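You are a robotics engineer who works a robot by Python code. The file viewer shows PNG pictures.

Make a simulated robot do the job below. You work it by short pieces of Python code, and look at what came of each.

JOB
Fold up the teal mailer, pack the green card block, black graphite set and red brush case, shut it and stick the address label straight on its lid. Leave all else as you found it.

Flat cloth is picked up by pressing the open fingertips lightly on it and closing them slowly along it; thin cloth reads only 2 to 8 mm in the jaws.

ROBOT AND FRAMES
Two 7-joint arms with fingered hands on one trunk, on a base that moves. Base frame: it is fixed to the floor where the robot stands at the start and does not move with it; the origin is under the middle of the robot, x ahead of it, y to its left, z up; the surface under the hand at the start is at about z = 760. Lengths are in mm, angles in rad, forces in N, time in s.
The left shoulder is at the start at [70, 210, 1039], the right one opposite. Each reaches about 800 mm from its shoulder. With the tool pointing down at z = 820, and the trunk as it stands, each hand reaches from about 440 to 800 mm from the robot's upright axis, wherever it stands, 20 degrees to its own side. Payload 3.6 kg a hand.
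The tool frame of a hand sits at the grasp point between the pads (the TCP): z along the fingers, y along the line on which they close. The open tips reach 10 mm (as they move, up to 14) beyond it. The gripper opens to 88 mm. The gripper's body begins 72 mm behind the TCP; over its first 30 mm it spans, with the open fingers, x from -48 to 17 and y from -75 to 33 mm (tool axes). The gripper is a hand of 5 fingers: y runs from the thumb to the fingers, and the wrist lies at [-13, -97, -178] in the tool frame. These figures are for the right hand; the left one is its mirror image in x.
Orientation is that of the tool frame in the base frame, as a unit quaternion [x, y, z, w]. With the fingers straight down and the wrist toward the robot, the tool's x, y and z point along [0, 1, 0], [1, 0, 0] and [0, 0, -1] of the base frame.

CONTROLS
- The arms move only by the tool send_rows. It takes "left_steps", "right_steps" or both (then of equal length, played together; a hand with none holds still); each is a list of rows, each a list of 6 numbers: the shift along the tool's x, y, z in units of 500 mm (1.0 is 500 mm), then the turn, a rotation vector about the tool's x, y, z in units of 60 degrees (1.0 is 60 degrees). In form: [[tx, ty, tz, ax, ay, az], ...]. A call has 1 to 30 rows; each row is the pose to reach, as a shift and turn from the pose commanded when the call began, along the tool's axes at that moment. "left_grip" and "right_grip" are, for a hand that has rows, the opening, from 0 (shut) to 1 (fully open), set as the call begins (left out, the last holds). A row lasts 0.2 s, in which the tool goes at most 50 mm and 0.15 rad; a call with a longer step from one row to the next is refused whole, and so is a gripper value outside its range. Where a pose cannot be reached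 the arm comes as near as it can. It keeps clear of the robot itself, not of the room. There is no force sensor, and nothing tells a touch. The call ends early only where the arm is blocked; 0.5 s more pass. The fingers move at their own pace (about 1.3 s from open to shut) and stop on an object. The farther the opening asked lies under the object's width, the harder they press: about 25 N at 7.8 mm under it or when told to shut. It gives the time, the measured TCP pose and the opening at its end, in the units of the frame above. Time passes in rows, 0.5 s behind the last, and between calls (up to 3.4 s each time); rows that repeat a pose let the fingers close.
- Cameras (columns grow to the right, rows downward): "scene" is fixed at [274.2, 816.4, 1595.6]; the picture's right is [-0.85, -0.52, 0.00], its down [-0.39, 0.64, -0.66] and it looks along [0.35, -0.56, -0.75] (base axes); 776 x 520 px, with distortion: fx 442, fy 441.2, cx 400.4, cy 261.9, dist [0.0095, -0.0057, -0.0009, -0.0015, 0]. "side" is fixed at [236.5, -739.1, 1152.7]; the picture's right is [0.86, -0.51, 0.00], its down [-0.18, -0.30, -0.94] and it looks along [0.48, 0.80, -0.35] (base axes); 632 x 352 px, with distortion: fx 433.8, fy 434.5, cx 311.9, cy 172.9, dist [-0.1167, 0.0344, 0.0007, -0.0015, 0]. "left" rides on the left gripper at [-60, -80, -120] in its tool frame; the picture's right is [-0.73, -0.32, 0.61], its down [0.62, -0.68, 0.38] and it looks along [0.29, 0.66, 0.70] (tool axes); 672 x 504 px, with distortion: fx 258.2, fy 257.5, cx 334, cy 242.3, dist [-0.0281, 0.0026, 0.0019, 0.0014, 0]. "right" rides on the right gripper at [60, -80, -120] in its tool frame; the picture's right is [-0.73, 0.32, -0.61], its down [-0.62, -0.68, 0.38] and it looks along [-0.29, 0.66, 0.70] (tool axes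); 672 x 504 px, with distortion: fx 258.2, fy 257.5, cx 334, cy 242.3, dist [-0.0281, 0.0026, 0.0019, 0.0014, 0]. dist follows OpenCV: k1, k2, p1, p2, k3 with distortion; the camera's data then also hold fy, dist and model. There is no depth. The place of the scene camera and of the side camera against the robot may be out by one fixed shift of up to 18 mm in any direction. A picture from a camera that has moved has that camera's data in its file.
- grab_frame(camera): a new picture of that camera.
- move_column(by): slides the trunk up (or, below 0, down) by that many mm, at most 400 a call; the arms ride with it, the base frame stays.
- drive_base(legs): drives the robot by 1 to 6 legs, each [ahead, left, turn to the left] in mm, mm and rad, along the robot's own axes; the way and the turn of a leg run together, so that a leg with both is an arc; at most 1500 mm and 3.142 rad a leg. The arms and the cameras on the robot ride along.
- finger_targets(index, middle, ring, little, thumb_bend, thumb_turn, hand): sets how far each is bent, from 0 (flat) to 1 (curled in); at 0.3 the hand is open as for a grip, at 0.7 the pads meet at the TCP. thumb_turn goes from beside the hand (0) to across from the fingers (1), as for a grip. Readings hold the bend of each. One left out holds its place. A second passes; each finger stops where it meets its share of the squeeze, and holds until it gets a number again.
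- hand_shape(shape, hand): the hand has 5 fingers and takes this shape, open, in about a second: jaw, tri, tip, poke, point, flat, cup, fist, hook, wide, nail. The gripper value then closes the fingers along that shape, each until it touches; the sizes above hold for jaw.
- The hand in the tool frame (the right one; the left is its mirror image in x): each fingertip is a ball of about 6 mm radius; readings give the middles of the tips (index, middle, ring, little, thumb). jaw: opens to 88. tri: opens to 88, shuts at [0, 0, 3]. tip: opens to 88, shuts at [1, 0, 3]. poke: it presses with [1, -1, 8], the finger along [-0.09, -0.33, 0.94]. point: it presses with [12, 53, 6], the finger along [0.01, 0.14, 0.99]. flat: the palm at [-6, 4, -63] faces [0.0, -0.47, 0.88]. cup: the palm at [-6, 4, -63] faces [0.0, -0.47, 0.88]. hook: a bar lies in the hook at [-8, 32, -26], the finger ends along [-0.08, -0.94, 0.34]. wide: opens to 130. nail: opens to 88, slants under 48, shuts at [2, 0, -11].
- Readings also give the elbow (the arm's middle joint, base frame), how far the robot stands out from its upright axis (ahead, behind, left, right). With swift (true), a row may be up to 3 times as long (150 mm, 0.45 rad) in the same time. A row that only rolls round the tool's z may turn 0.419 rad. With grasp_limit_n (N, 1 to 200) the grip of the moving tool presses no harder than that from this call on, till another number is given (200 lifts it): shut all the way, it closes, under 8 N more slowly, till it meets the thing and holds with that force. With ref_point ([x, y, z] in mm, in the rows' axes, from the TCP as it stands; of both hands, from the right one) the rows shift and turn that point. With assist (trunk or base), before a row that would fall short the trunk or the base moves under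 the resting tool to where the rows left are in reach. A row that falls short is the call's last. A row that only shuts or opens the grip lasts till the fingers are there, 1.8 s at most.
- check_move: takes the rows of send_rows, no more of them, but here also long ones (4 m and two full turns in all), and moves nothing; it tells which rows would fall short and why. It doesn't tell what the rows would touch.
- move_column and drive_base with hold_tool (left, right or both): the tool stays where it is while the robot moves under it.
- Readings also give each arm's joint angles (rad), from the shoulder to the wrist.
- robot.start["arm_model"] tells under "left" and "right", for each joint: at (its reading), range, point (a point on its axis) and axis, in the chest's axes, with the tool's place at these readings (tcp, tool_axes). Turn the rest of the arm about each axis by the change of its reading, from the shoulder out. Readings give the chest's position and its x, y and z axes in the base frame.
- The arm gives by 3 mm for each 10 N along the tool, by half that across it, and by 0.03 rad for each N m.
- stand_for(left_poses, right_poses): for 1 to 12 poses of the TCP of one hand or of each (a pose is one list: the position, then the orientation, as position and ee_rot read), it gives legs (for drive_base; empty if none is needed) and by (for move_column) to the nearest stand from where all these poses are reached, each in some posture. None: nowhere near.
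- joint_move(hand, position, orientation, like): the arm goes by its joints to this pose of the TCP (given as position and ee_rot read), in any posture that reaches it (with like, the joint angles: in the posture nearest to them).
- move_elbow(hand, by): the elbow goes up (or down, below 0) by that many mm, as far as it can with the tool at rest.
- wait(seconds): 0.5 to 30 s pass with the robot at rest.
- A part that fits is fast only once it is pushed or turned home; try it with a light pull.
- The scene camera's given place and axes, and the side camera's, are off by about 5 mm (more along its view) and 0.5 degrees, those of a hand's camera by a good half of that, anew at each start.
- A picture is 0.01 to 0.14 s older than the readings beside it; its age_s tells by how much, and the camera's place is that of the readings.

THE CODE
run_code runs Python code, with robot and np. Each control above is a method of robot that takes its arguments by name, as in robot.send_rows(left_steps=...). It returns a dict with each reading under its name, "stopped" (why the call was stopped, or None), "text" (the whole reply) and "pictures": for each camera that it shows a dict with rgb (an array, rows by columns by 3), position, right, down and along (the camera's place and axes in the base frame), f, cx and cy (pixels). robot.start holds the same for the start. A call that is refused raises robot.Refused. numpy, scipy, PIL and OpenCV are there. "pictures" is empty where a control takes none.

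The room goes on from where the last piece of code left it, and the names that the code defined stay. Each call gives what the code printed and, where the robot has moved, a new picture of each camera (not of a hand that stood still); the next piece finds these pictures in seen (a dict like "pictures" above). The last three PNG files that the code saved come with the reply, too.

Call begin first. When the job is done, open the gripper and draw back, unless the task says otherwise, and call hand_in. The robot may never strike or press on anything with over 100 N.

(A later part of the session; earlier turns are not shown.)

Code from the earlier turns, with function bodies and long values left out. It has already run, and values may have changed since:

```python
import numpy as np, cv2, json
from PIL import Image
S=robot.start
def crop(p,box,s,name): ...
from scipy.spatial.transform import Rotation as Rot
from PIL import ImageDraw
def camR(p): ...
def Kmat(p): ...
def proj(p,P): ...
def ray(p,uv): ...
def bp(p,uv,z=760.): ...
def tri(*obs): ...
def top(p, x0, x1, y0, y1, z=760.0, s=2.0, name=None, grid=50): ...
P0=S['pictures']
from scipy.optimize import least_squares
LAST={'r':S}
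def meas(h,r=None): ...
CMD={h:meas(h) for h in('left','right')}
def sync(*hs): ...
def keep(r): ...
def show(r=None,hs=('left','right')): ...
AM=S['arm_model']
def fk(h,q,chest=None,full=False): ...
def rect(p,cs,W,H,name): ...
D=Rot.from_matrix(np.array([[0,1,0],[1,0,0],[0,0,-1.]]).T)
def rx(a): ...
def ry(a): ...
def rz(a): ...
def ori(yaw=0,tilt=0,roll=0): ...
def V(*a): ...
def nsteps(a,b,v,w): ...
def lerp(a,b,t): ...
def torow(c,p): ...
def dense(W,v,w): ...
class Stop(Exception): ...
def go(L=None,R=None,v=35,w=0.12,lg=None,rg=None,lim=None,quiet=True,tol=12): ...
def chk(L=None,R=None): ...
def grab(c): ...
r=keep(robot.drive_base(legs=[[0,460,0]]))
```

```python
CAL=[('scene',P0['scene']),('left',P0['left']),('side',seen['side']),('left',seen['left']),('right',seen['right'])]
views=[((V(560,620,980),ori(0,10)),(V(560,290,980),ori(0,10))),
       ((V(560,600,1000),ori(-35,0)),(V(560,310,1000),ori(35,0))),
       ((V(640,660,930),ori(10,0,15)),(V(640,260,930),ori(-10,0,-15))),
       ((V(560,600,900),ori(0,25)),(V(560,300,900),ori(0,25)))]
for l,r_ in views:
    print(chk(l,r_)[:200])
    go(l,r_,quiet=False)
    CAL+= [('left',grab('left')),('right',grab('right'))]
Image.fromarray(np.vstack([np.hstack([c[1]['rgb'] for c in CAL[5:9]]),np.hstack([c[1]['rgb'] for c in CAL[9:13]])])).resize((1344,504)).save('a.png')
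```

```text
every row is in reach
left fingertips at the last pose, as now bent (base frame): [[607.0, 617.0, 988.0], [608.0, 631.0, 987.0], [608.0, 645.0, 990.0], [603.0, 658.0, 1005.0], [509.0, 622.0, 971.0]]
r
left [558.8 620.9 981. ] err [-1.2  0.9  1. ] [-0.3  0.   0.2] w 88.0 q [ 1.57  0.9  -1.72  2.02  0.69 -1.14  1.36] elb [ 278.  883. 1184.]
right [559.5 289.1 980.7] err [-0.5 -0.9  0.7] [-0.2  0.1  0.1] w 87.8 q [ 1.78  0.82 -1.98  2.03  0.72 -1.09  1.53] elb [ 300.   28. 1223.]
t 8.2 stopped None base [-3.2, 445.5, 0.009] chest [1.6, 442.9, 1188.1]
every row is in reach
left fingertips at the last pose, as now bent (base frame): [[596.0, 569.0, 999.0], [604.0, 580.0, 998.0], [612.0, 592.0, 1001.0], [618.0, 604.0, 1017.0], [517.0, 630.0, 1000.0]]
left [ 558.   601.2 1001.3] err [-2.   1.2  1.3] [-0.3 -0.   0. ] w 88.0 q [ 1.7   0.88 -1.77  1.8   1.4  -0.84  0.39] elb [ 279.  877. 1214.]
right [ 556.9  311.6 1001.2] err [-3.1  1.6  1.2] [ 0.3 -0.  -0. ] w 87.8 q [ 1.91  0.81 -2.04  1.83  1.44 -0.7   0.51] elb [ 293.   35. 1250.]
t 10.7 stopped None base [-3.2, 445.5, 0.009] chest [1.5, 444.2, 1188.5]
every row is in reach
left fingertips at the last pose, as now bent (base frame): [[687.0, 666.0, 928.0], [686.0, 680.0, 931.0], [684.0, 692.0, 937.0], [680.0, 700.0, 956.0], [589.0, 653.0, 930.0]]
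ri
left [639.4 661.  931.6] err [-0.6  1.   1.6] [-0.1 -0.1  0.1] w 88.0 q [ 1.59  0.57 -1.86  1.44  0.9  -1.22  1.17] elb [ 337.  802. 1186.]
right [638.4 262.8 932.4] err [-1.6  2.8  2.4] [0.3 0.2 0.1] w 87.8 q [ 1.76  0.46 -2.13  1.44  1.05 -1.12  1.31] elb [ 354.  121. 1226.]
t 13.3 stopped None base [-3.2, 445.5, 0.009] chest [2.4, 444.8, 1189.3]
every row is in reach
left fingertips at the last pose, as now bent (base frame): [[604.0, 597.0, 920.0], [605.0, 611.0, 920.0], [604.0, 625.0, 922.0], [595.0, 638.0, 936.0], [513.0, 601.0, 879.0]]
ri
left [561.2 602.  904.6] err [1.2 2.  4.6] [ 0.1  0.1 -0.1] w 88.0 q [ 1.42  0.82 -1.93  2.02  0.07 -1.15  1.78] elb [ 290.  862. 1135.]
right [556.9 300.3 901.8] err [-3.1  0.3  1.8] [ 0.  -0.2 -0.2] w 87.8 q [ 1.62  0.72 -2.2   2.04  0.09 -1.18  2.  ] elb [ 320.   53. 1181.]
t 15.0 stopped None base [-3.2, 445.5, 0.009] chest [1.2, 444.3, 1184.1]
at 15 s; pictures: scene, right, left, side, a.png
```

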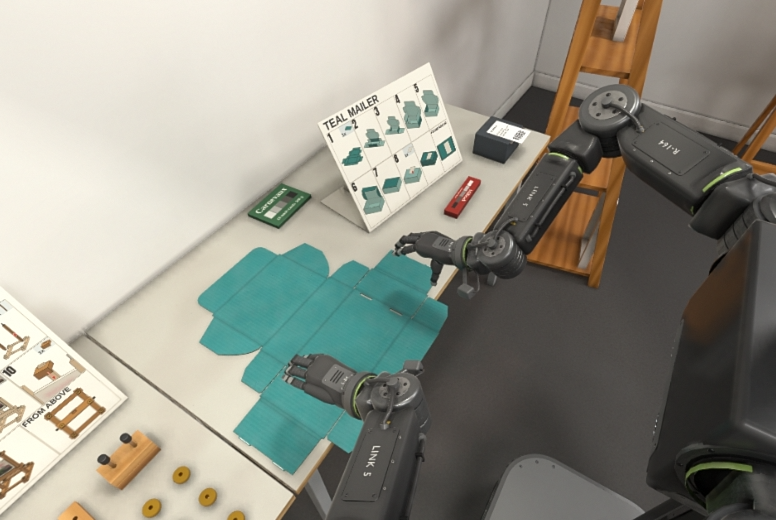

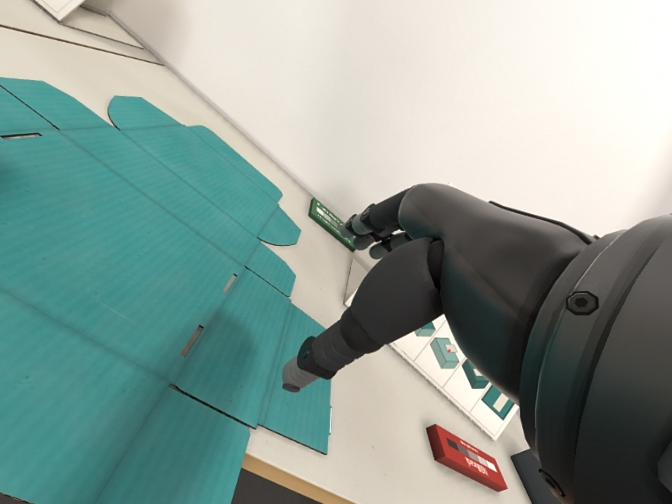

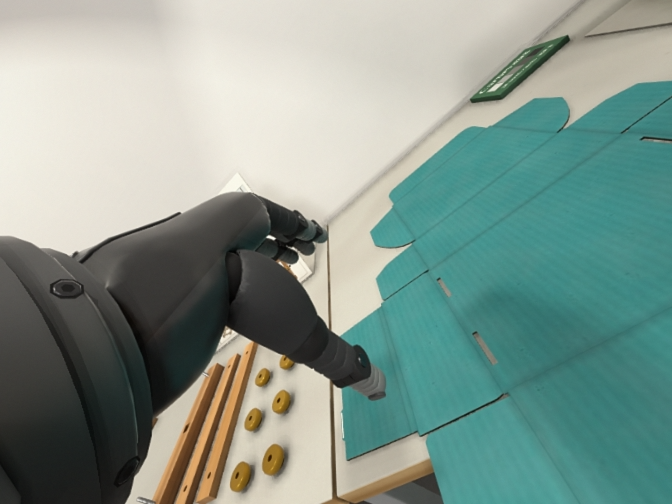

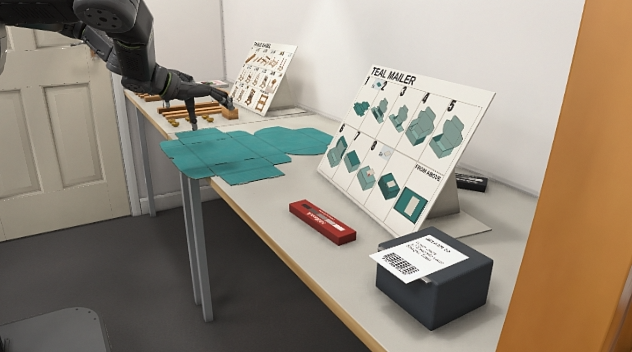

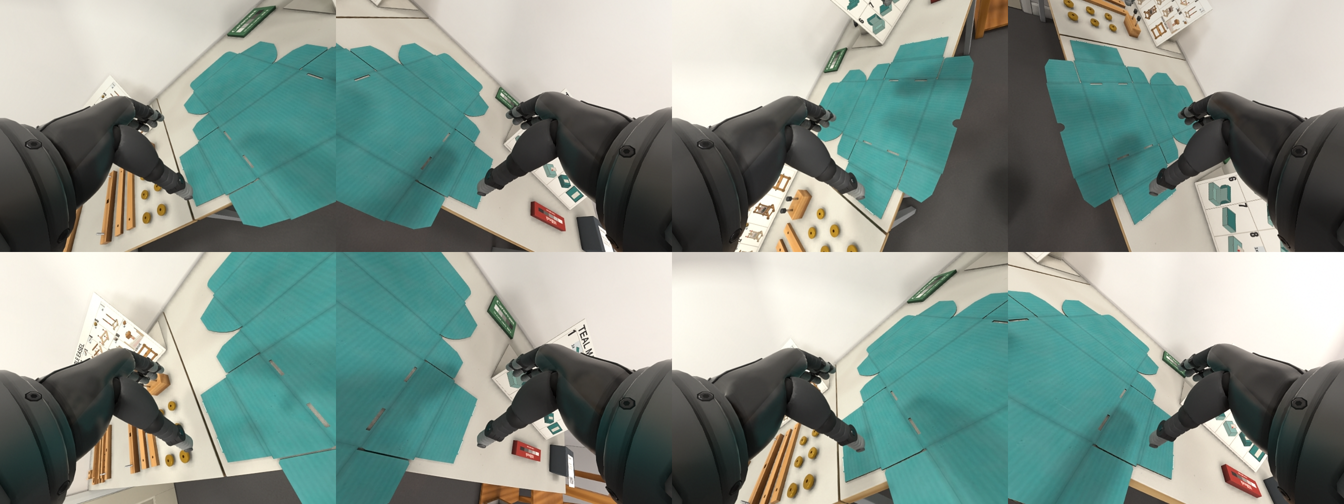

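```python
from scipy.ndimage import map_coordinates, gaussian_filter
def adj(p,x):
    q=dict(p); C=camR(p); q['position']=p['position']+C.T@x[:3]
    C2=Rot.from_rotvec(np.radians(x[3:])).as_matrix()@C; q['right'],q['down'],q['along']=C2; return q
def lum(p): return gaussian_filter(p['rgb'].astype(float),(0.5,0.5,0))
# segments (u,v) from scene map
segs0=np.array([[479,20,479,118],[480,124,484,166],[500,195,546,195],[557,208,560,273],[563,276,576,276],[612,276,654,276],[706,273,709,208],[718,194,765,194],[781,166,784,124],[856,175,908,175],[912,172,932,115],[945,105,985,105],[1009,5,1009,80]],float)
segs0[:,[0,2]]-=632
def segpts(segs,n=8):
    out=[];nn=[]
    for sg in(1,-1):
        for s in segs:
            a=s[:2]*[1,sg]; b=s[2:]*[1,sg]; t=np.linspace(0.05,0.95,n)[:,None]
            d=(b-a)/np.linalg.norm(b-a); out.append(a+(b-a)*t); nn.append(np.tile(np.array([-d[1],d[0]])*sg,(n,1)))
    return np.concatenate(out),np.concatenate(nn)
def mksegs(d):
    s=segs0.copy()
    for i in range(len(s)):
        t=s[i,2:]-s[i,:2]; t/=np.linalg.norm(t); n=np.array([-t[1],t[0]])
        s[i,:2]+=n*d[2*i]; s[i,2:]+=n*d[2*i+1]
    return s
def place(uv,pose):
    c,s=np.cos(np.radians(pose[2])),np.sin(np.radians(pose[2]))
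    return np.stack([pose[0]+c*uv[:,0]-s*uv[:,1],pose[1]+s*uv[:,0]+c*uv[:,1],np.full(len(uv),pose[3])],-1)
names=['left','right','scene','side']
X=np.zeros(24+4+26); X[24:28]=[628,459,0,762]
X[12:15]=camR(P0['scene'])@V(-3,20,0); X[18:21]=camR(P0['side'])@V(-3,20,0)
def cams(X): return [adj(p,X[6*names.index(n):6*names.index(n)+6]) for n,p in CAL]
IM=[lum(p) for n,p in CAL]
def teal(c): return (c[...,1]+c[...,2])/2-c[...,0]
def observe(X,rad):
    pts,nn=segpts(mksegs(X[28:])); obs=[]
    for (n,_),q,im in zip(CAL,cams(X),IM):
        uv=proj(q,place(pts,X[24:28])); tt=np.stack([nn[:,1],-nn[:,0]],-1)
        T=proj(q,place(pts+tt,X[24:28]))-uv; N0=proj(q,place(pts+nn,X[24:28]))-uv
        o=[]
        for i in range(len(pts)):
            if not(10<uv[i,0]<im.shape[1]-10 and 10<uv[i,1]<im.shape[0]-10): continue
            if n in('left','right'):
                u_=uv[i,0] if n=='left' else 668-uv[i,0]
                if u_<400 and uv[i,1]>170 and (u_<340 or uv[i,1]>300) : continue
            N=np.array([-T[i,1],T[i,0]]); N/=np.linalg.norm(N); N*=np.sign(N@N0[i])
            s=np.arange(-rad,rad+.01,.25); xy=uv[i]+s[:,None]*N
            c=np.stack([map_coordinates(im[...,k],xy[:,::-1].T,order=1) for k in range(3)],-1); t=teal(c)
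            if t[0]<35 or t[-1]>15: continue
            k=np.argmax(t<(t[0]+t[-1])/2); o.append((i,*xy[k],*N))
        obs.append(np.array(o))
    return obs
def res(X,obs):
    pts,nn=segpts(mksegs(X[28:])); P=place(pts,X[24:28]); out=[]
    for q,o in zip(cams(X),obs):
        if len(o): out.append(((proj(q,P[o[:,0].astype(int)])-o[:,1:3])*o[:,3:5]).sum(1))
    pri=np.r_[X[:3]/3,X[3:6]/.3,X[6:9]/3,X[9:12]/.3,X[12:15]/15,X[15:18]/.5,X[18:21]/15,X[21:24]/.5,X[28:]/3,(X[27]-762)/10]
    return np.r_[np.concatenate(out),pri*1.5]
for rad in(9,7,4,3,3):
    obs=observe(X,rad); X=least_squares(res,X,args=(obs,),loss='soft_l1').x
    print([len(o) for o in obs],np.std(res(X,obs)[:-51]).round(2))
print(X[:24].reshape(4,6).round(2),X[24:28].round(2)); print(mksegs(X[28:]).round(1))
COR={n:X[6*i:6*i+6].copy() for i,n in enumerate(names)}
def cam(n,p=None): return adj(p if p is not None else seen[n],COR[n])
print(cam('scene')['position']-seen['scene']['position'],cam('side')['position']-seen['side']['position'])
cs=cams(X)
top(cs[5],460,730,330,760,z=X[27],s=3,name='a.png',grid=20); top(cs[9],540,960,440,760,z=X[27],s=3,name='b.png',grid=20)
```

```text
[183, 25, 146, 122, 134, 103, 103, 130, 130, 70, 60, 70, 70] 0.56
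[185, 27, 151, 132, 137, 108, 106, 132, 124, 78, 78, 78, 79] 0.32
[189, 27, 158, 135, 140, 110, 109, 135, 126, 79, 79, 81, 82] 0.31
[190, 27, 161, 136, 141, 111, 109, 135, 126, 79, 79, 82, 83] 0.27
[190, 27, 162, 136, 141, 111, 109, 135, 127, 79, 79, 82, 83] 0.27
[[ 1.58 -2.47 -0.52  0.29 -0.3   0.25]
 [-3.23  0.51 -1.32  0.23  0.04 -0.03]
 [-1.25  8.79  2.12  0.1  -0.07  0.11]
 [-9.74  4.27 -1.92 -0.13 -0.03  0.12]] [ 6.2256e+02  4.5009e+02 -2.5000e-01  7.6259e+02]
[[-150.    20.  -150.3  118. ]
 [-147.9  123.6 -145.   165.7]
 [-132.   191.8  -86.   191.5]
 [ -73.9  207.9  -71.3  273. ]
 [ -69.   272.3  -56.   272.6]
 [ -20.   272.3   22.   272.4]
 [  72.9  273.    75.7  207.9]
 [  86.   191.6  133.   191.3]
 [ 146.8  165.8  149.4  123.8]
 [ 224.   174.   276.   173.6]
 [ 276.1  170.6  296.6  113.8]
 [ 313.   105.4  353.   104.9]
 [ 377.     5.   377.    80. ]]
[-1.64592433  5.07627872 -7.40617015] [-10.05545461   2.17105927  -3.31746221]
at 15 s; pictures: a.png, b.png
```

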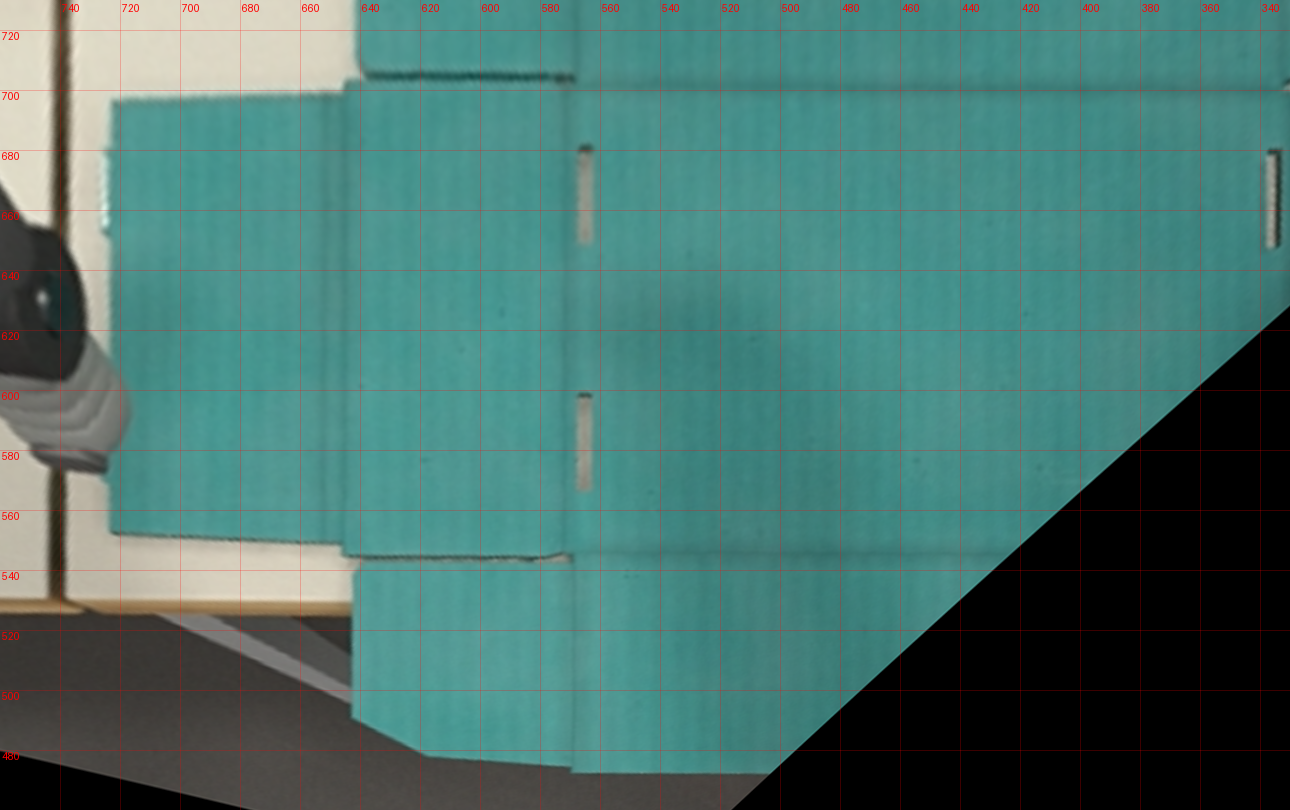

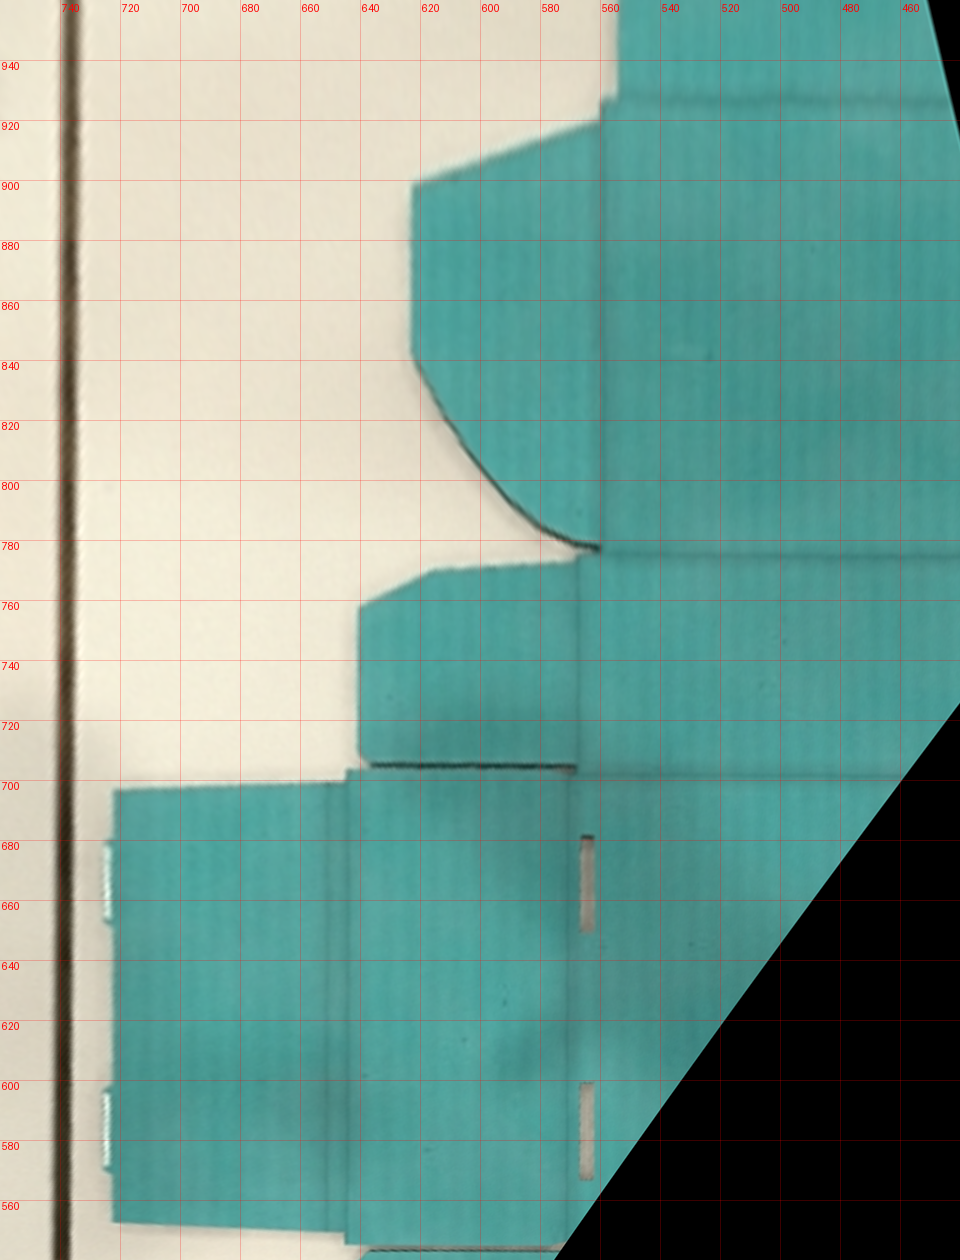

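```python
l=(V(600,540,900),ori(0,0)); r_=(V(600,370,870),ori(80,35))
print(chk(l,r_)[:300])
go(l,r_,quiet=False)
def tips(h,r=None):
    r=r or LAST['r']; p,R=meas(h,r); return p+R.apply(np.array(r[h+'_fingertips']))
ims=[]
for sh,g in [('jaw',1),('jaw',0),('nail',0.45),('nail',0),('poke',None),('point',None),('flat',None),('tip',0.3)]:
    r=keep(robot.hand_shape(shape=sh,hand='left'))
    if g is not None: r=go(L=[CMD['left']]*2,lg=g)
    print(sh,g,r['left_grip_width'],r['left_bend'],r['left_fingertips'])
    p=cam('right',grab('right')); c=proj(p,meas('left')[0]+V(-10,0,45)); 
    ims.append(np.array(Image.fromarray(p['rgb']).crop((int(c[0]-100),int(c[1]-100),int(c[0]+100),int(c[1]+100))).resize((400,400),Image.LANCZOS)))
Image.fromarray(np.vstack([np.hstack(ims[:4]),np.hstack(ims[4:])])).save('a.png')
```

```text
every row is in reach
left fingertips at the last pose, as now bent (base frame): [[647.0, 537.0, 899.0], [648.0, 551.0, 898.0], [648.0, 565.0, 901.0], [646.0, 578.0, 917.0], [548.0, 541.0, 900.0]]
right fingertips at the last pose, as now bent (base frame): [[601.0, 413.0, 898.0], [615.0, 412.0, 89
left [598.1 541.6 903.1] err [-1.9  1.6  3.1] [0.1 0.2 0. ] w 88.0 q [ 1.54  0.52 -1.85  1.61  0.86 -1.05  1.36] elb [ 344.  786. 1171.]
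right [598.6 371.2 870. ] err [-1.4  1.2  0. ] [ 0.2 -0.  -0.3] w 87.8 q [ 0.98  0.54 -1.2   0.99 -0.66  0.94  1.5 ] elb [ 304.  103. 1042.]
t 18.0 stopped None base [-3.2, 445.5, 0.009] chest [1.4, 444.3, 1187.9]
jaw 1 88.0 [0.3, 0.3, 0.3, 0.3, 0.3, 0.97] [[-5.1, 49.0, 1.9], [8.6, 49.8, 3.0], [23.0, 50.1, -0.1], [36.5, 48.4, -15.6], [0.1, -49.8, 1.0]]
jaw 0 0.0 [0.71, 0.72, 0.71, 0.71, 0.74, 1.0] [[-3.9, 1.5, 3.0], [11.1, 0.2, 2.4], [23.5, 2.2, -0.8], [36.2, 4.0, -9.7], [1.9, 0.1, -0.5]]
nail 0.45 39.9 [0.6, 0.93, 0.95, 0.96, 0.38, 1.0] [[-1.0, 25.1, -10.6], [7.1, -2.5, -39.2], [21.3, -6.3, -46.9], [30.0, -7.0, -51.9], [-0.2, -26.1, -11.5]]
nail 0 0.0 [0.77, 0.94, 0.96, 0.97, 0.54, 1.0] [[-4.4, 0.8, -11.2], [7.0, -3.0, -41.9], [20.7, -5.8, -47.8], [29.6, -7.1, -53.7], [-2.2, -6.3, -12.6]]
poke None 0.0 [0.7, 0.92, 0.93, 0.92, 1.0, 0.89] [[-2.4, 2.2, 2.7], [6.9, -2.3, -37.6], [20.6, -5.3, -43.7], [32.1, -7.0, -45.4], [-11.4, 0.9, -31.9]]
point None 0.0 [0.28, 0.96, 0.97, 0.95, 1.0, 0.55] [[-12.7, 53.6, -1.6], [7.6, -7.6, -43.8], [20.7, -9.1, -48.5], [31.8, -8.4, -50.7], [-15.8, 28.1, -22.3]]
flat None 80.5 [0.05, 0.06, 0.07, 0.16, 0.34, 0.12] [[-10.3, 76.9, -17.1], [8.7, 82.1, -9.2], [26.8, 76.1, -13.0], [46.5, 55.8, -23.3], [-37.6, 46.5, -38.6]]
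tip 0.3 23.2 [0.58, 0.93, 0.95, 0.96, 0.6, 1.0] [[0.5, 20.0, 3.1], [7.3, -2.8, -39.4], [20.7, -5.7, -47.2], [30.5, -6.9, -52.3], [-0.2, -18.3, 2.9]]
at 39 s; pictures: scene, right, left, side, a.png
```

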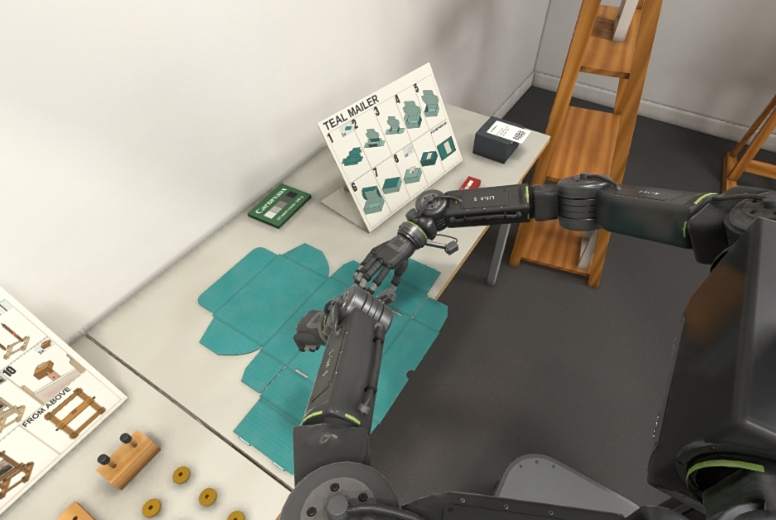

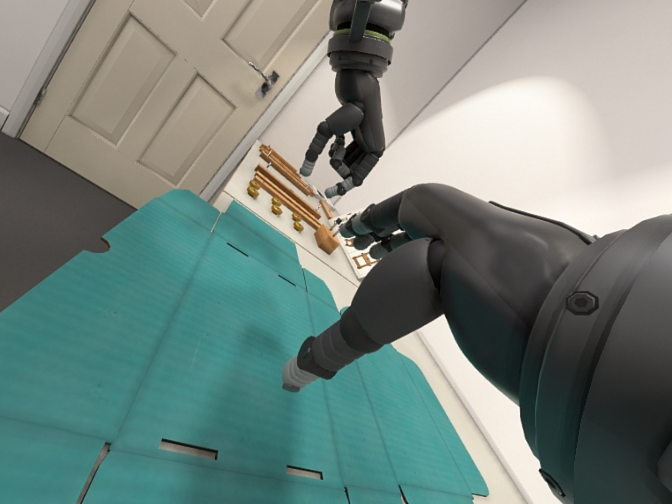

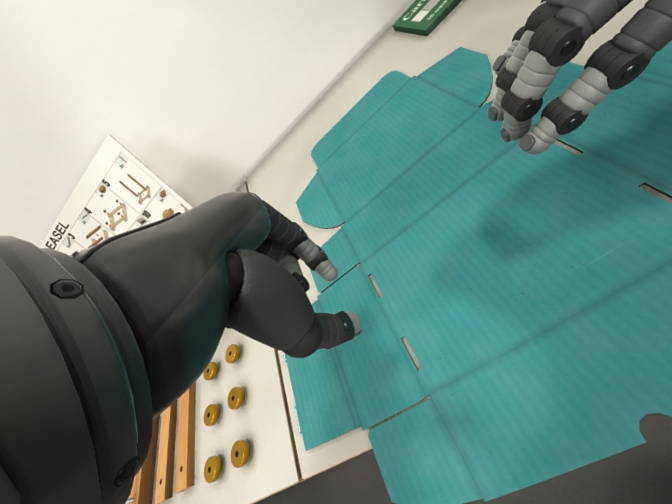

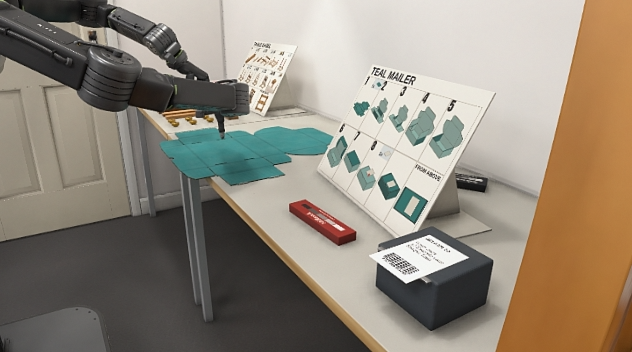

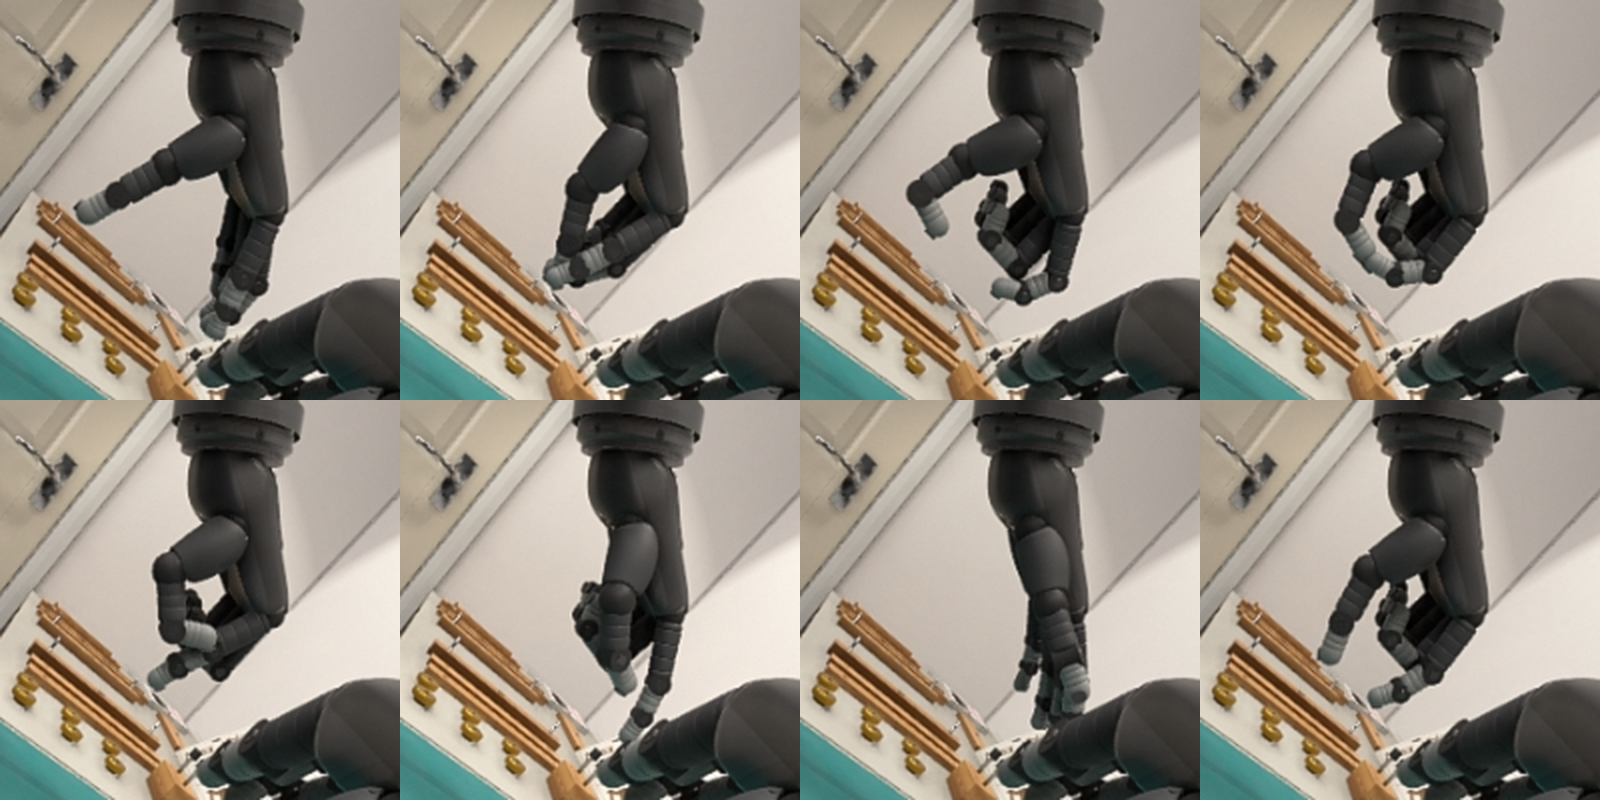

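```python
def planeview(p,o,ex,ey,xr,yr,s=3,grid=20):
    xs=xr[0]+np.arange(int((xr[1]-xr[0])*s))/s; ys=yr[0]+np.arange(int((yr[1]-yr[0])*s))/s
    Xg,Yg=np.meshgrid(xs,ys); uv=proj(p,o+Xg[...,None]*ex+Yg[...,None]*ey).astype(np.float32)
    I=Image.fromarray(cv2.remap(p['rgb'],uv[...,0],uv[...,1],cv2.INTER_CUBIC)); d=ImageDraw.Draw(I,'RGBA')
    if grid:
        for x in range(int(np.ceil(xr[0]/grid)*grid),int(xr[1]),grid): d.line([((x-xr[0])*s,0),((x-xr[0])*s,I.height)],fill=(255,0,0,70)); d.text(((x-xr[0])*s+2,2),str(x),fill=(255,0,0,255))
        for y in range(int(np.ceil(yr[0]/grid)*grid),int(yr[1]),grid): d.line([(0,(y-yr[0])*s),(I.width,(y-yr[0])*s)],fill=(255,0,0,70)); d.text((2,(y-yr[0])*s),str(y),fill=(255,0,0,255))
    return np.array(I)
go(L=(V(570,500,900),ori(0,10)),R=(V(650,365,890),ori(80,45)),quiet=False)
HS={};ims=[]
for sh,g in [('jaw',1),('jaw',0.1),('nail',0.45),('poke',None),('point',None),('flat',None)]:
    r=keep(robot.hand_shape(shape=sh,hand='left'))
    if g is not None: r=go(L=[CMD['left']]*2,lg=g)
    p=cam('right',grab('right')); pp,R=meas('left'); HS[(sh,g)]=(p,pp,R,r['left_fingertips'])
    ims.append(planeview(p,pp+R.apply([-7,0,0]),R.apply([0,1,0]),R.apply([0,0,1]),(-100,100),(-150,25),s=2.6))
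Image.fromarray(np.vstack([np.hstack(ims[:3]),np.hstack(ims[3:])])).save('a.png')
show()
```

```text
left [570.1 501.  901.8] err [0.1 1.  1.8] [-0.1 -0.1  0.1] w 25.6 q [ 1.51  0.48 -1.89  1.8   0.55 -1.19  1.67] elb [ 350.  778. 1160.]
right [647.4 369.1 888.7] err [-2.6  4.1 -1.3] [-1.1  0.3 -0.4] w 87.8 q [ 1.12  0.2  -1.02  0.22 -0.63  1.35  1.25] elb [ 353.  200. 1063.]
t 41.0 stopped None base [-3.2, 445.5, 0.009] chest [1.1, 443.9, 1184.4]
left [570.  501.  901.6] err [0.  1.  1.6] [-0.1 -0.1  0.1] w 80.7 q [ 1.51  0.48 -1.89  1.8   0.55 -1.19  1.67] elb [ 345.  775. 1158.]
right [647.4 369.1 888.7] err [-2.6  4.1 -1.3] [-1.1  0.3 -0.4] w 87.8 q [ 1.12  0.2  -1.02  0.22 -0.63  1.35  1.25] elb [ 353.  200. 1063.]
t 53.0 stopped None base [-3.2, 445.5, 0.009] chest [1.1, 443.9, 1184.4]
at 53 s; pictures: scene, right, left, side, a.png
```

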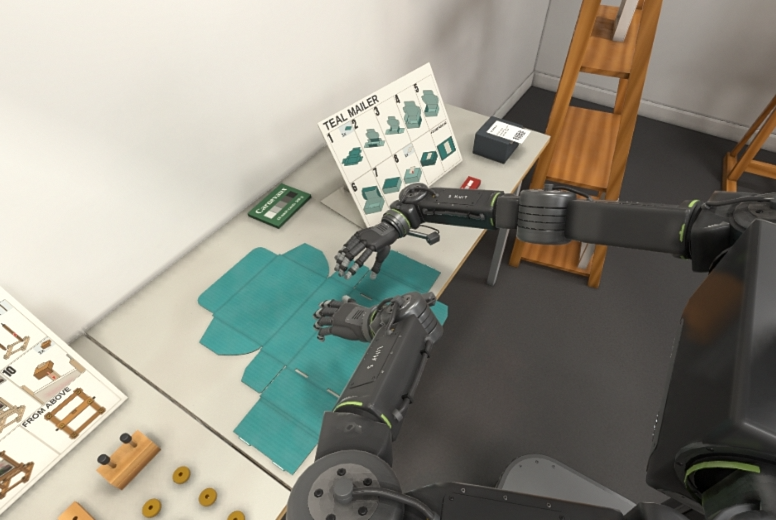

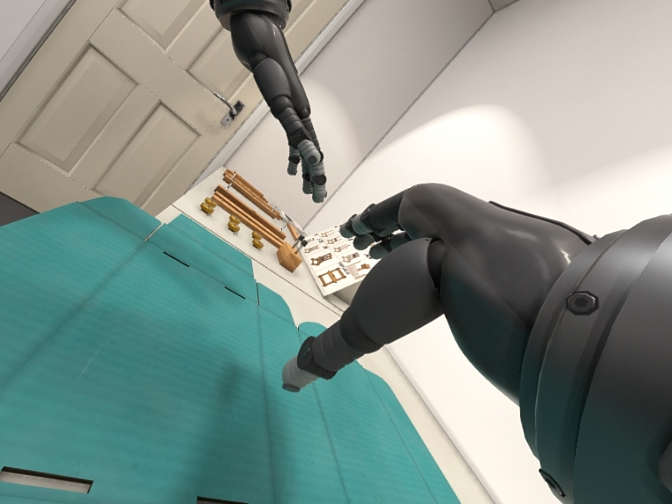

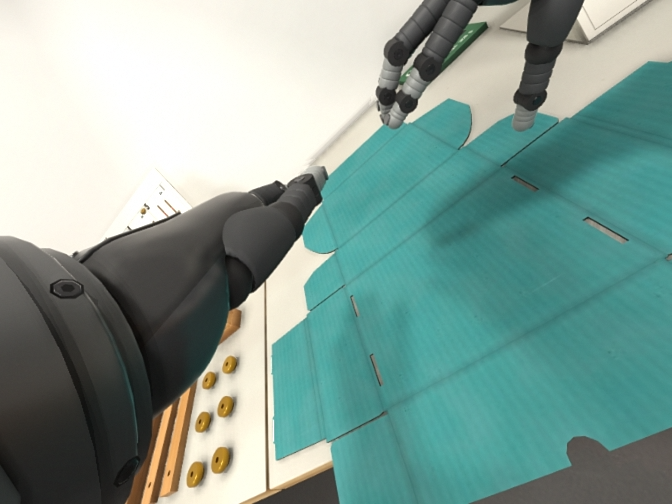

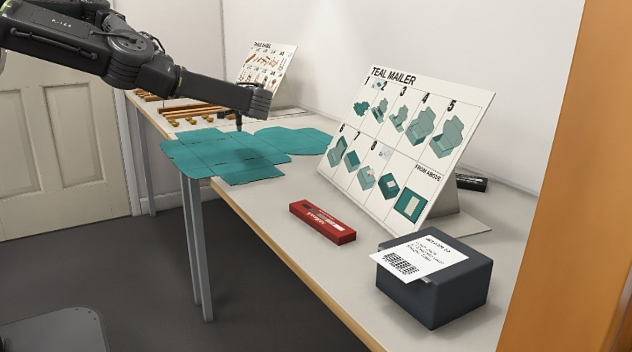

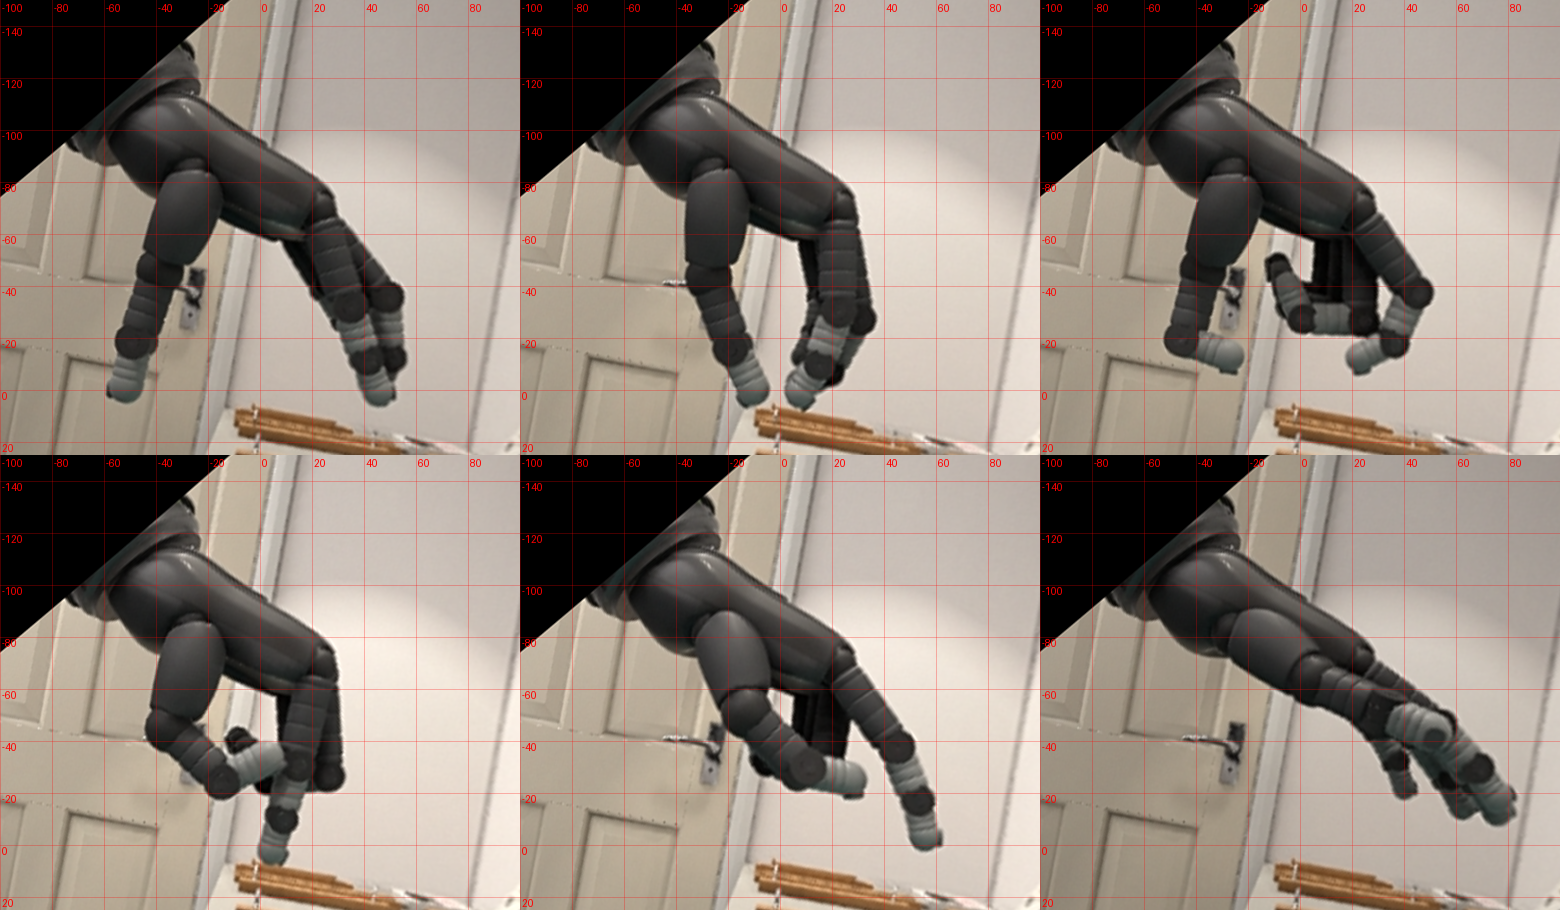

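```python
PAN={} # name:(parent, hinge point, outward dir, polygon)
PAN['base']=(None,None,None,[(-77.5,-121.5),(78.5,-121.5),(78.5,121.5),(-77.5,121.5)])
PAN['F']=('base',(-77.5,0),(-1,0),[(-77.5,-119),(-150.2,-119),(-150.2,-10),(-141,-6),(-141,6),(-150.2,10),(-150.2,119),(-77.5,119)])
PAN['B']=('base',(78.5,0),(1,0),[(78.5,-118.5),(152.5,-118.5),(152.5,118.5),(78.5,118.5)])
PAN['lid']=('B',(152.5,0),(1,0),[(152.5,-109.5),(304,-109.5),(304,109.5),(152.5,109.5)])
PAN['tuck']=('lid',(304,0),(1,0),[(304,-105),(360,-105),(372,-99),(377,-87),(377,87),(372,99),(360,105),(304,105)])
for s,n in((1,'L'),(-1,'R')):
    m=lambda P:[(a,b*s) for a,b in P]
    PAN['eF'+n]=('F',(0,118.5*s),(0,s),m([(-80.5,118.5),(-80.5,187),(-85,191.5),(-132,191.5),(-145,166),(-148.5,118.5)]))
    PAN['eB'+n]=('B',(0,118.5*s),(0,s),m([(81.5,118.5),(81.5,187),(86,191.5),(134,191.5),(146.8,166),(149.6,118.5)]))
    PAN['S'+n]=('base',(0,121.5*s),(0,s),m([(-78,121.5),(-78,195),(79.5,195),(79.5,121.5)]))
    PAN['T'+n]=('S'+n,(0,195*s),(0,s),m([(-74,195),(-74,201.5),(76,201.5),(76,195)]))
    PAN['I'+n]=('T'+n,(0,201.5*s),(0,s),m([(-74,201.5),(-71.3,272.4),(72.9,272.4),(76,201.5)]))
    PAN['d'+n]=('lid',(0,109.5*s),(0,s),m([(154,109.5),(161,129),(177,147),(196,161),(218,173.8),(275,173.8),(297.5,109.5)]))
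BX={k:0. for k in PAN if k!='base'}; BX.update(x=622.6,y=450.1,z=761.6,yaw=-0.25,pitch=0.,roll=0.)
def frames(b):
    T={'base':((rz(b['yaw'])*ry(b['pitch'])*rx(b['roll'])).as_matrix(),V(b['x'],b['y'],b['z']))}
    for k,(par,h,o,_) in PAN.items():
        if par is None: continue
        ax=np.cross([o[0],o[1],0],[0,0,1.]); Rl=Rot.from_rotvec(ax*np.radians(b[k])).as_matrix(); hp=V(h[0],h[1],0)
        R,t=T[par]; T[k]=(R@Rl,t+R@(hp-Rl@hp))
    return T
def bpt(k,u,v,w=0,b=None,**kw):
    R,t=frames({**(b or BX),**kw})[k]; return R@V(u,v,w)+t
def polys(b):
    T=frames(b); return {k:np.c_[np.array(PAN[k][3]),np.zeros(len(PAN[k][3]))]@T[k][0].T+T[k][1] for k in PAN}
def edgepts(P,st=4):
    out=[]
    for a,c in zip(P,np.roll(P,-1,0)):
        n=max(1,int(np.linalg.norm(c-a)/st)); out.append(a+(c-a)*(np.arange(n)/n)[:,None])
    return np.concatenate(out)
def view(p,b=None,box=None,s=2,ks=None,pts=None,ticks=True):
    H,W=p['rgb'].shape[:2]; box=box or (0,0,W,H)
    I=Image.fromarray(p['rgb']).crop(box); I=I.resize((int(I.width*s),int(I.height*s)),Image.LANCZOS); d=ImageDraw.Draw(I,'RGBA')
    f=lambda uv:((uv[0]+.5-box[0])*s,(uv[1]+.5-box[1])*s)
    if b:
        for k,P in polys(b).items():
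            if ks and k not in ks: continue
            for uv in proj(p,edgepts(P,5)):
                x,y=f(uv); d.ellipse([x-1,y-1,x+1,y+1],fill=(255,40,40,220))
    if pts is not None:
        for uv in proj(p,np.array(pts).reshape(-1,3)):
            x,y=f(uv); d.ellipse([x-3,y-3,x+3,y+3],outline=(255,255,0,255))
    if ticks:
        st=20 if s>=2.5 else 50
        for x in range(-(-box[0]//st)*st,box[2],st): d.line([f((x,box[1])),f((x,box[1]+3))],fill=(255,0,255,255)); d.text((f((x,0))[0]+2,4),str(x),fill=(255,0,255,255))
        for y in range(-(-box[1]//st)*st,box[3],st): d.line([f((box[0],y)),f((box[0]+3,y))],fill=(255,0,255,255)); d.text((6,f((0,y))[1]),str(y),fill=(255,0,255,255))
    return I
def grads(p):
    im=gaussian_filter(p['rgb'].astype(float),(0.8,0.8,0)); return np.gradient(im,axis=1),np.gradient(im,axis=0)
def escore(p,G,b,ks):
    tot=0;PP=polys(b)
    for k in ks:
        E=edgepts(PP[k],3); uv=proj(p,E); T=np.roll(uv,-1,0)-uv; uv=uv+T/2
        ok=(uv[:,0]>2)&(uv[:,1]>2)&(uv[:,0]<p['rgb'].shape[1]-3)&(uv[:,1]<p['rgb'].shape[0]-3)&(np.abs(T).max(1)<50)
        if not ok.any(): continue
        uv=uv[ok];T=T[ok]; N=np.stack([-T[:,1],T[:,0]],-1); N/=np.linalg.norm(N,axis=1)[:,None]+1e-9
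        g=np.stack([map_coordinates(G[0][...,c],uv[:,::-1].T,order=1)*N[:,0]+map_coordinates(G[1][...,c],uv[:,::-1].T,order=1)*N[:,1] for c in range(3)],-1)
        tot+=np.sqrt(np.minimum(np.linalg.norm(g,axis=1),40)).sum()
    return tot
def sweep(ps,key,rng,ks=None,b=None,setit=True,step=1.):
    b=b or BX; ks=ks or [key]; Gs=[grads(p) for p in ps]; A=np.arange(rng[0],rng[1]+1e-6,step)
    sc=np.array([sum(escore(p,G,{**b,key:a},ks) for p,G in zip(ps,Gs)) for a in A])
    i=sc.argmax(); 
    if setit: b[key]=float(A[i])
    return round(float(A[i]),1),round(float(sc[i]/np.median(sc)),2)
def at(P,R,tl): return (np.array(P,float)-R.apply(tl),R)   # tool point tl goes to P
MIDL=V(8.7,82.1,-9.2)
def farc(a,r=55,off=7.5,v=25): return bpt('F',-77.5-r,v,-off,F=a)
Rl=ori(-10,15)
print(chk(L=[at(farc(a),Rl,MIDL) for a in(-15,45,90,140)],R=[(V(640,410,772),ori(70,0))]*4))
```

```text
every row is in reach
left fingertips at the last pose, as now bent (base frame): [[571.0, 459.0, 810.0], [582.0, 477.0, 807.0], [577.0, 496.0, 807.0], [557.0, 519.0, 809.0], [532.0, 441.0, 824.0]]
right fingertips at the last pose, as now bent (base frame): [[643.0, 458.0, 767.0], [657.0, 454.0, 766.0], [670.0, 449.0, 769.0], [682.0, 443.0, 785.0], [614.0, 363.0, 770.0]]
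at 53 s; pictures: scene, side
```

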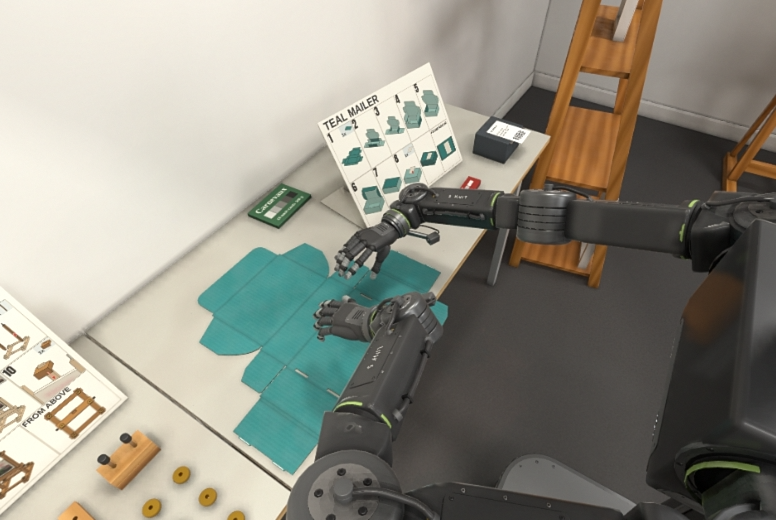

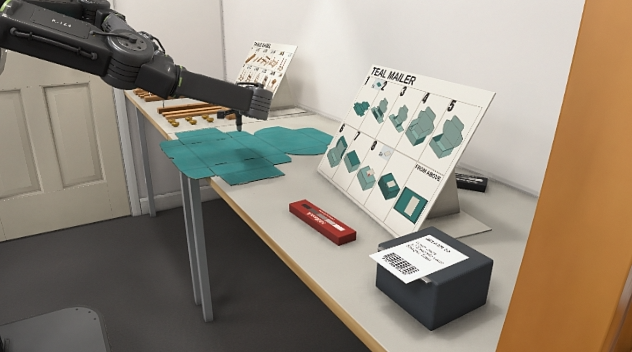

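```python
sc=cam('scene',P0['scene']); sd=cam('side',P0['side'])
CARD=[tri((sc,a),(sd,b)) for a,b in zip([(317,123),(430,63),(463,161),(369.5,232.5)],[(372.4,64.6),(495.6,92.6),(412,244),(316.6,170.6)])]
print([(c[0].round(),c[1]) for c in CARD])
def settle(h,n=2):
    return go(**{('L' if h=='left' else 'R'):[CMD[h]]*n})
def mv(h,W,**kw): return go(**{('L' if h=='left' else 'R'):W},**kw)
def touch(h,d=(0,0,-1),step=1.,mx=12,pr=True):
    out=[]
    for i in range(int(mx/step)):
        r=mv(h,(CMD[h][0]+np.array(d)*step,None)); e=(meas(h)[0]-CMD[h][0])
        out.append(e); 
        if pr: print(CMD[h][0].round(1),e.round(1),r[h+'_bend'],tips(h)[:,2].round(1))
go(L=at((440,490,860),Rl,MIDL),R=(V(635,405,850),ori(65,0)),rg=0.6,quiet=False)
go(R=(V(635,405,778),None),v=20,quiet=False)
touch('right',mx=9,step=1.5)
```

```text
[(array([ 924.,  132., 1025.]), [0.7, 0.7]), (array([ 854., -286., 1024.]), [3.6, 3.6]), (array([ 710., -261.,  766.]), [7.3, 7.3]), (array([776., 156., 762.]), [0.8, 0.8])]
time_s: 55.2
left_position: [392.4, 494.7, 841.5]
left_ee_rot: [0.754, 0.646, 0.076, 0.093]
left_grip_width: 0.2
left_shape: flat
left_bend: [0.0, 0.0, 0.0, 0.0, 0.7, 0.0]
left_fingertips: [[-9.9, 81.2, -19.9], [8.9, 89.1, -15.6], [26.5, 82.6, -19.5], [45.9, 63.6, -30.5], [-33.6, 48.4, -39.8]]
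left_joint angles: [1.745, 0.133, -2.553, 2.299, 0.246, -1.428, 2.531]
left_elbow: [370.8, 685.5, 1210.5]
left hand out of reach, approached as far as the arm can: row 7 (row 7: joint 3, 6 at its end (1 is at the shoulder); short by 33.0 mm and 0.035 rad)
right_position: [626.1, 407.2, 847.2]
right_ee_rot: [0.218, 0.976, -0.009, -0.002]
right_grip_width: 52.9
right_shape: jaw
right_bend: [0.46, 0.46, 0
left [392.4 494.7 841.5] err [29.7 -0.1 11.6] [-0.1  1.2  1.1] w 0.2 q [ 1.74  0.13 -2.55  2.3   0.25 -1.43  2.53] elb [ 371.  686. 1210.]
right [626.1 407.2 847.2] err [-8.9  2.2 -2.8] [-1.   0.4 -0.2] w 52.9 q [ 1.4   0.33 -1.83  1.   -1.13  0.68  2.46] elb [ 363.  162. 1129.]
t 55.2 stopped None base [-3.2, 445.5, 0.009] chest [2.1, 442.2, 1184.0]
Traceback (most recent call last):
  File "code10", line 14, in <module>
    go(L=at((440,490,860),Rl,MIDL),R=(V(635,405,850),ori(65,0)),rg=0.6,quiet=False)
    ~~^^^^^^^^^^^^^^^^^^^^^^^^^^^^^^^^^^^^^^^^^^^^^^^^^^^^^^^^^^^^^^^^^^^^^^^^^^^^^
  File "code4", line 41, in go
    print(r['text'][:700]); show(r,list(out)); sync(*out); raise Stop(str(r['stopped']))
                                                           ^^^^^^^^^^^^^^^^^^^^^^^^^^^^^
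Stop: None
at 55 s; pictures: scene, right, left, side
```

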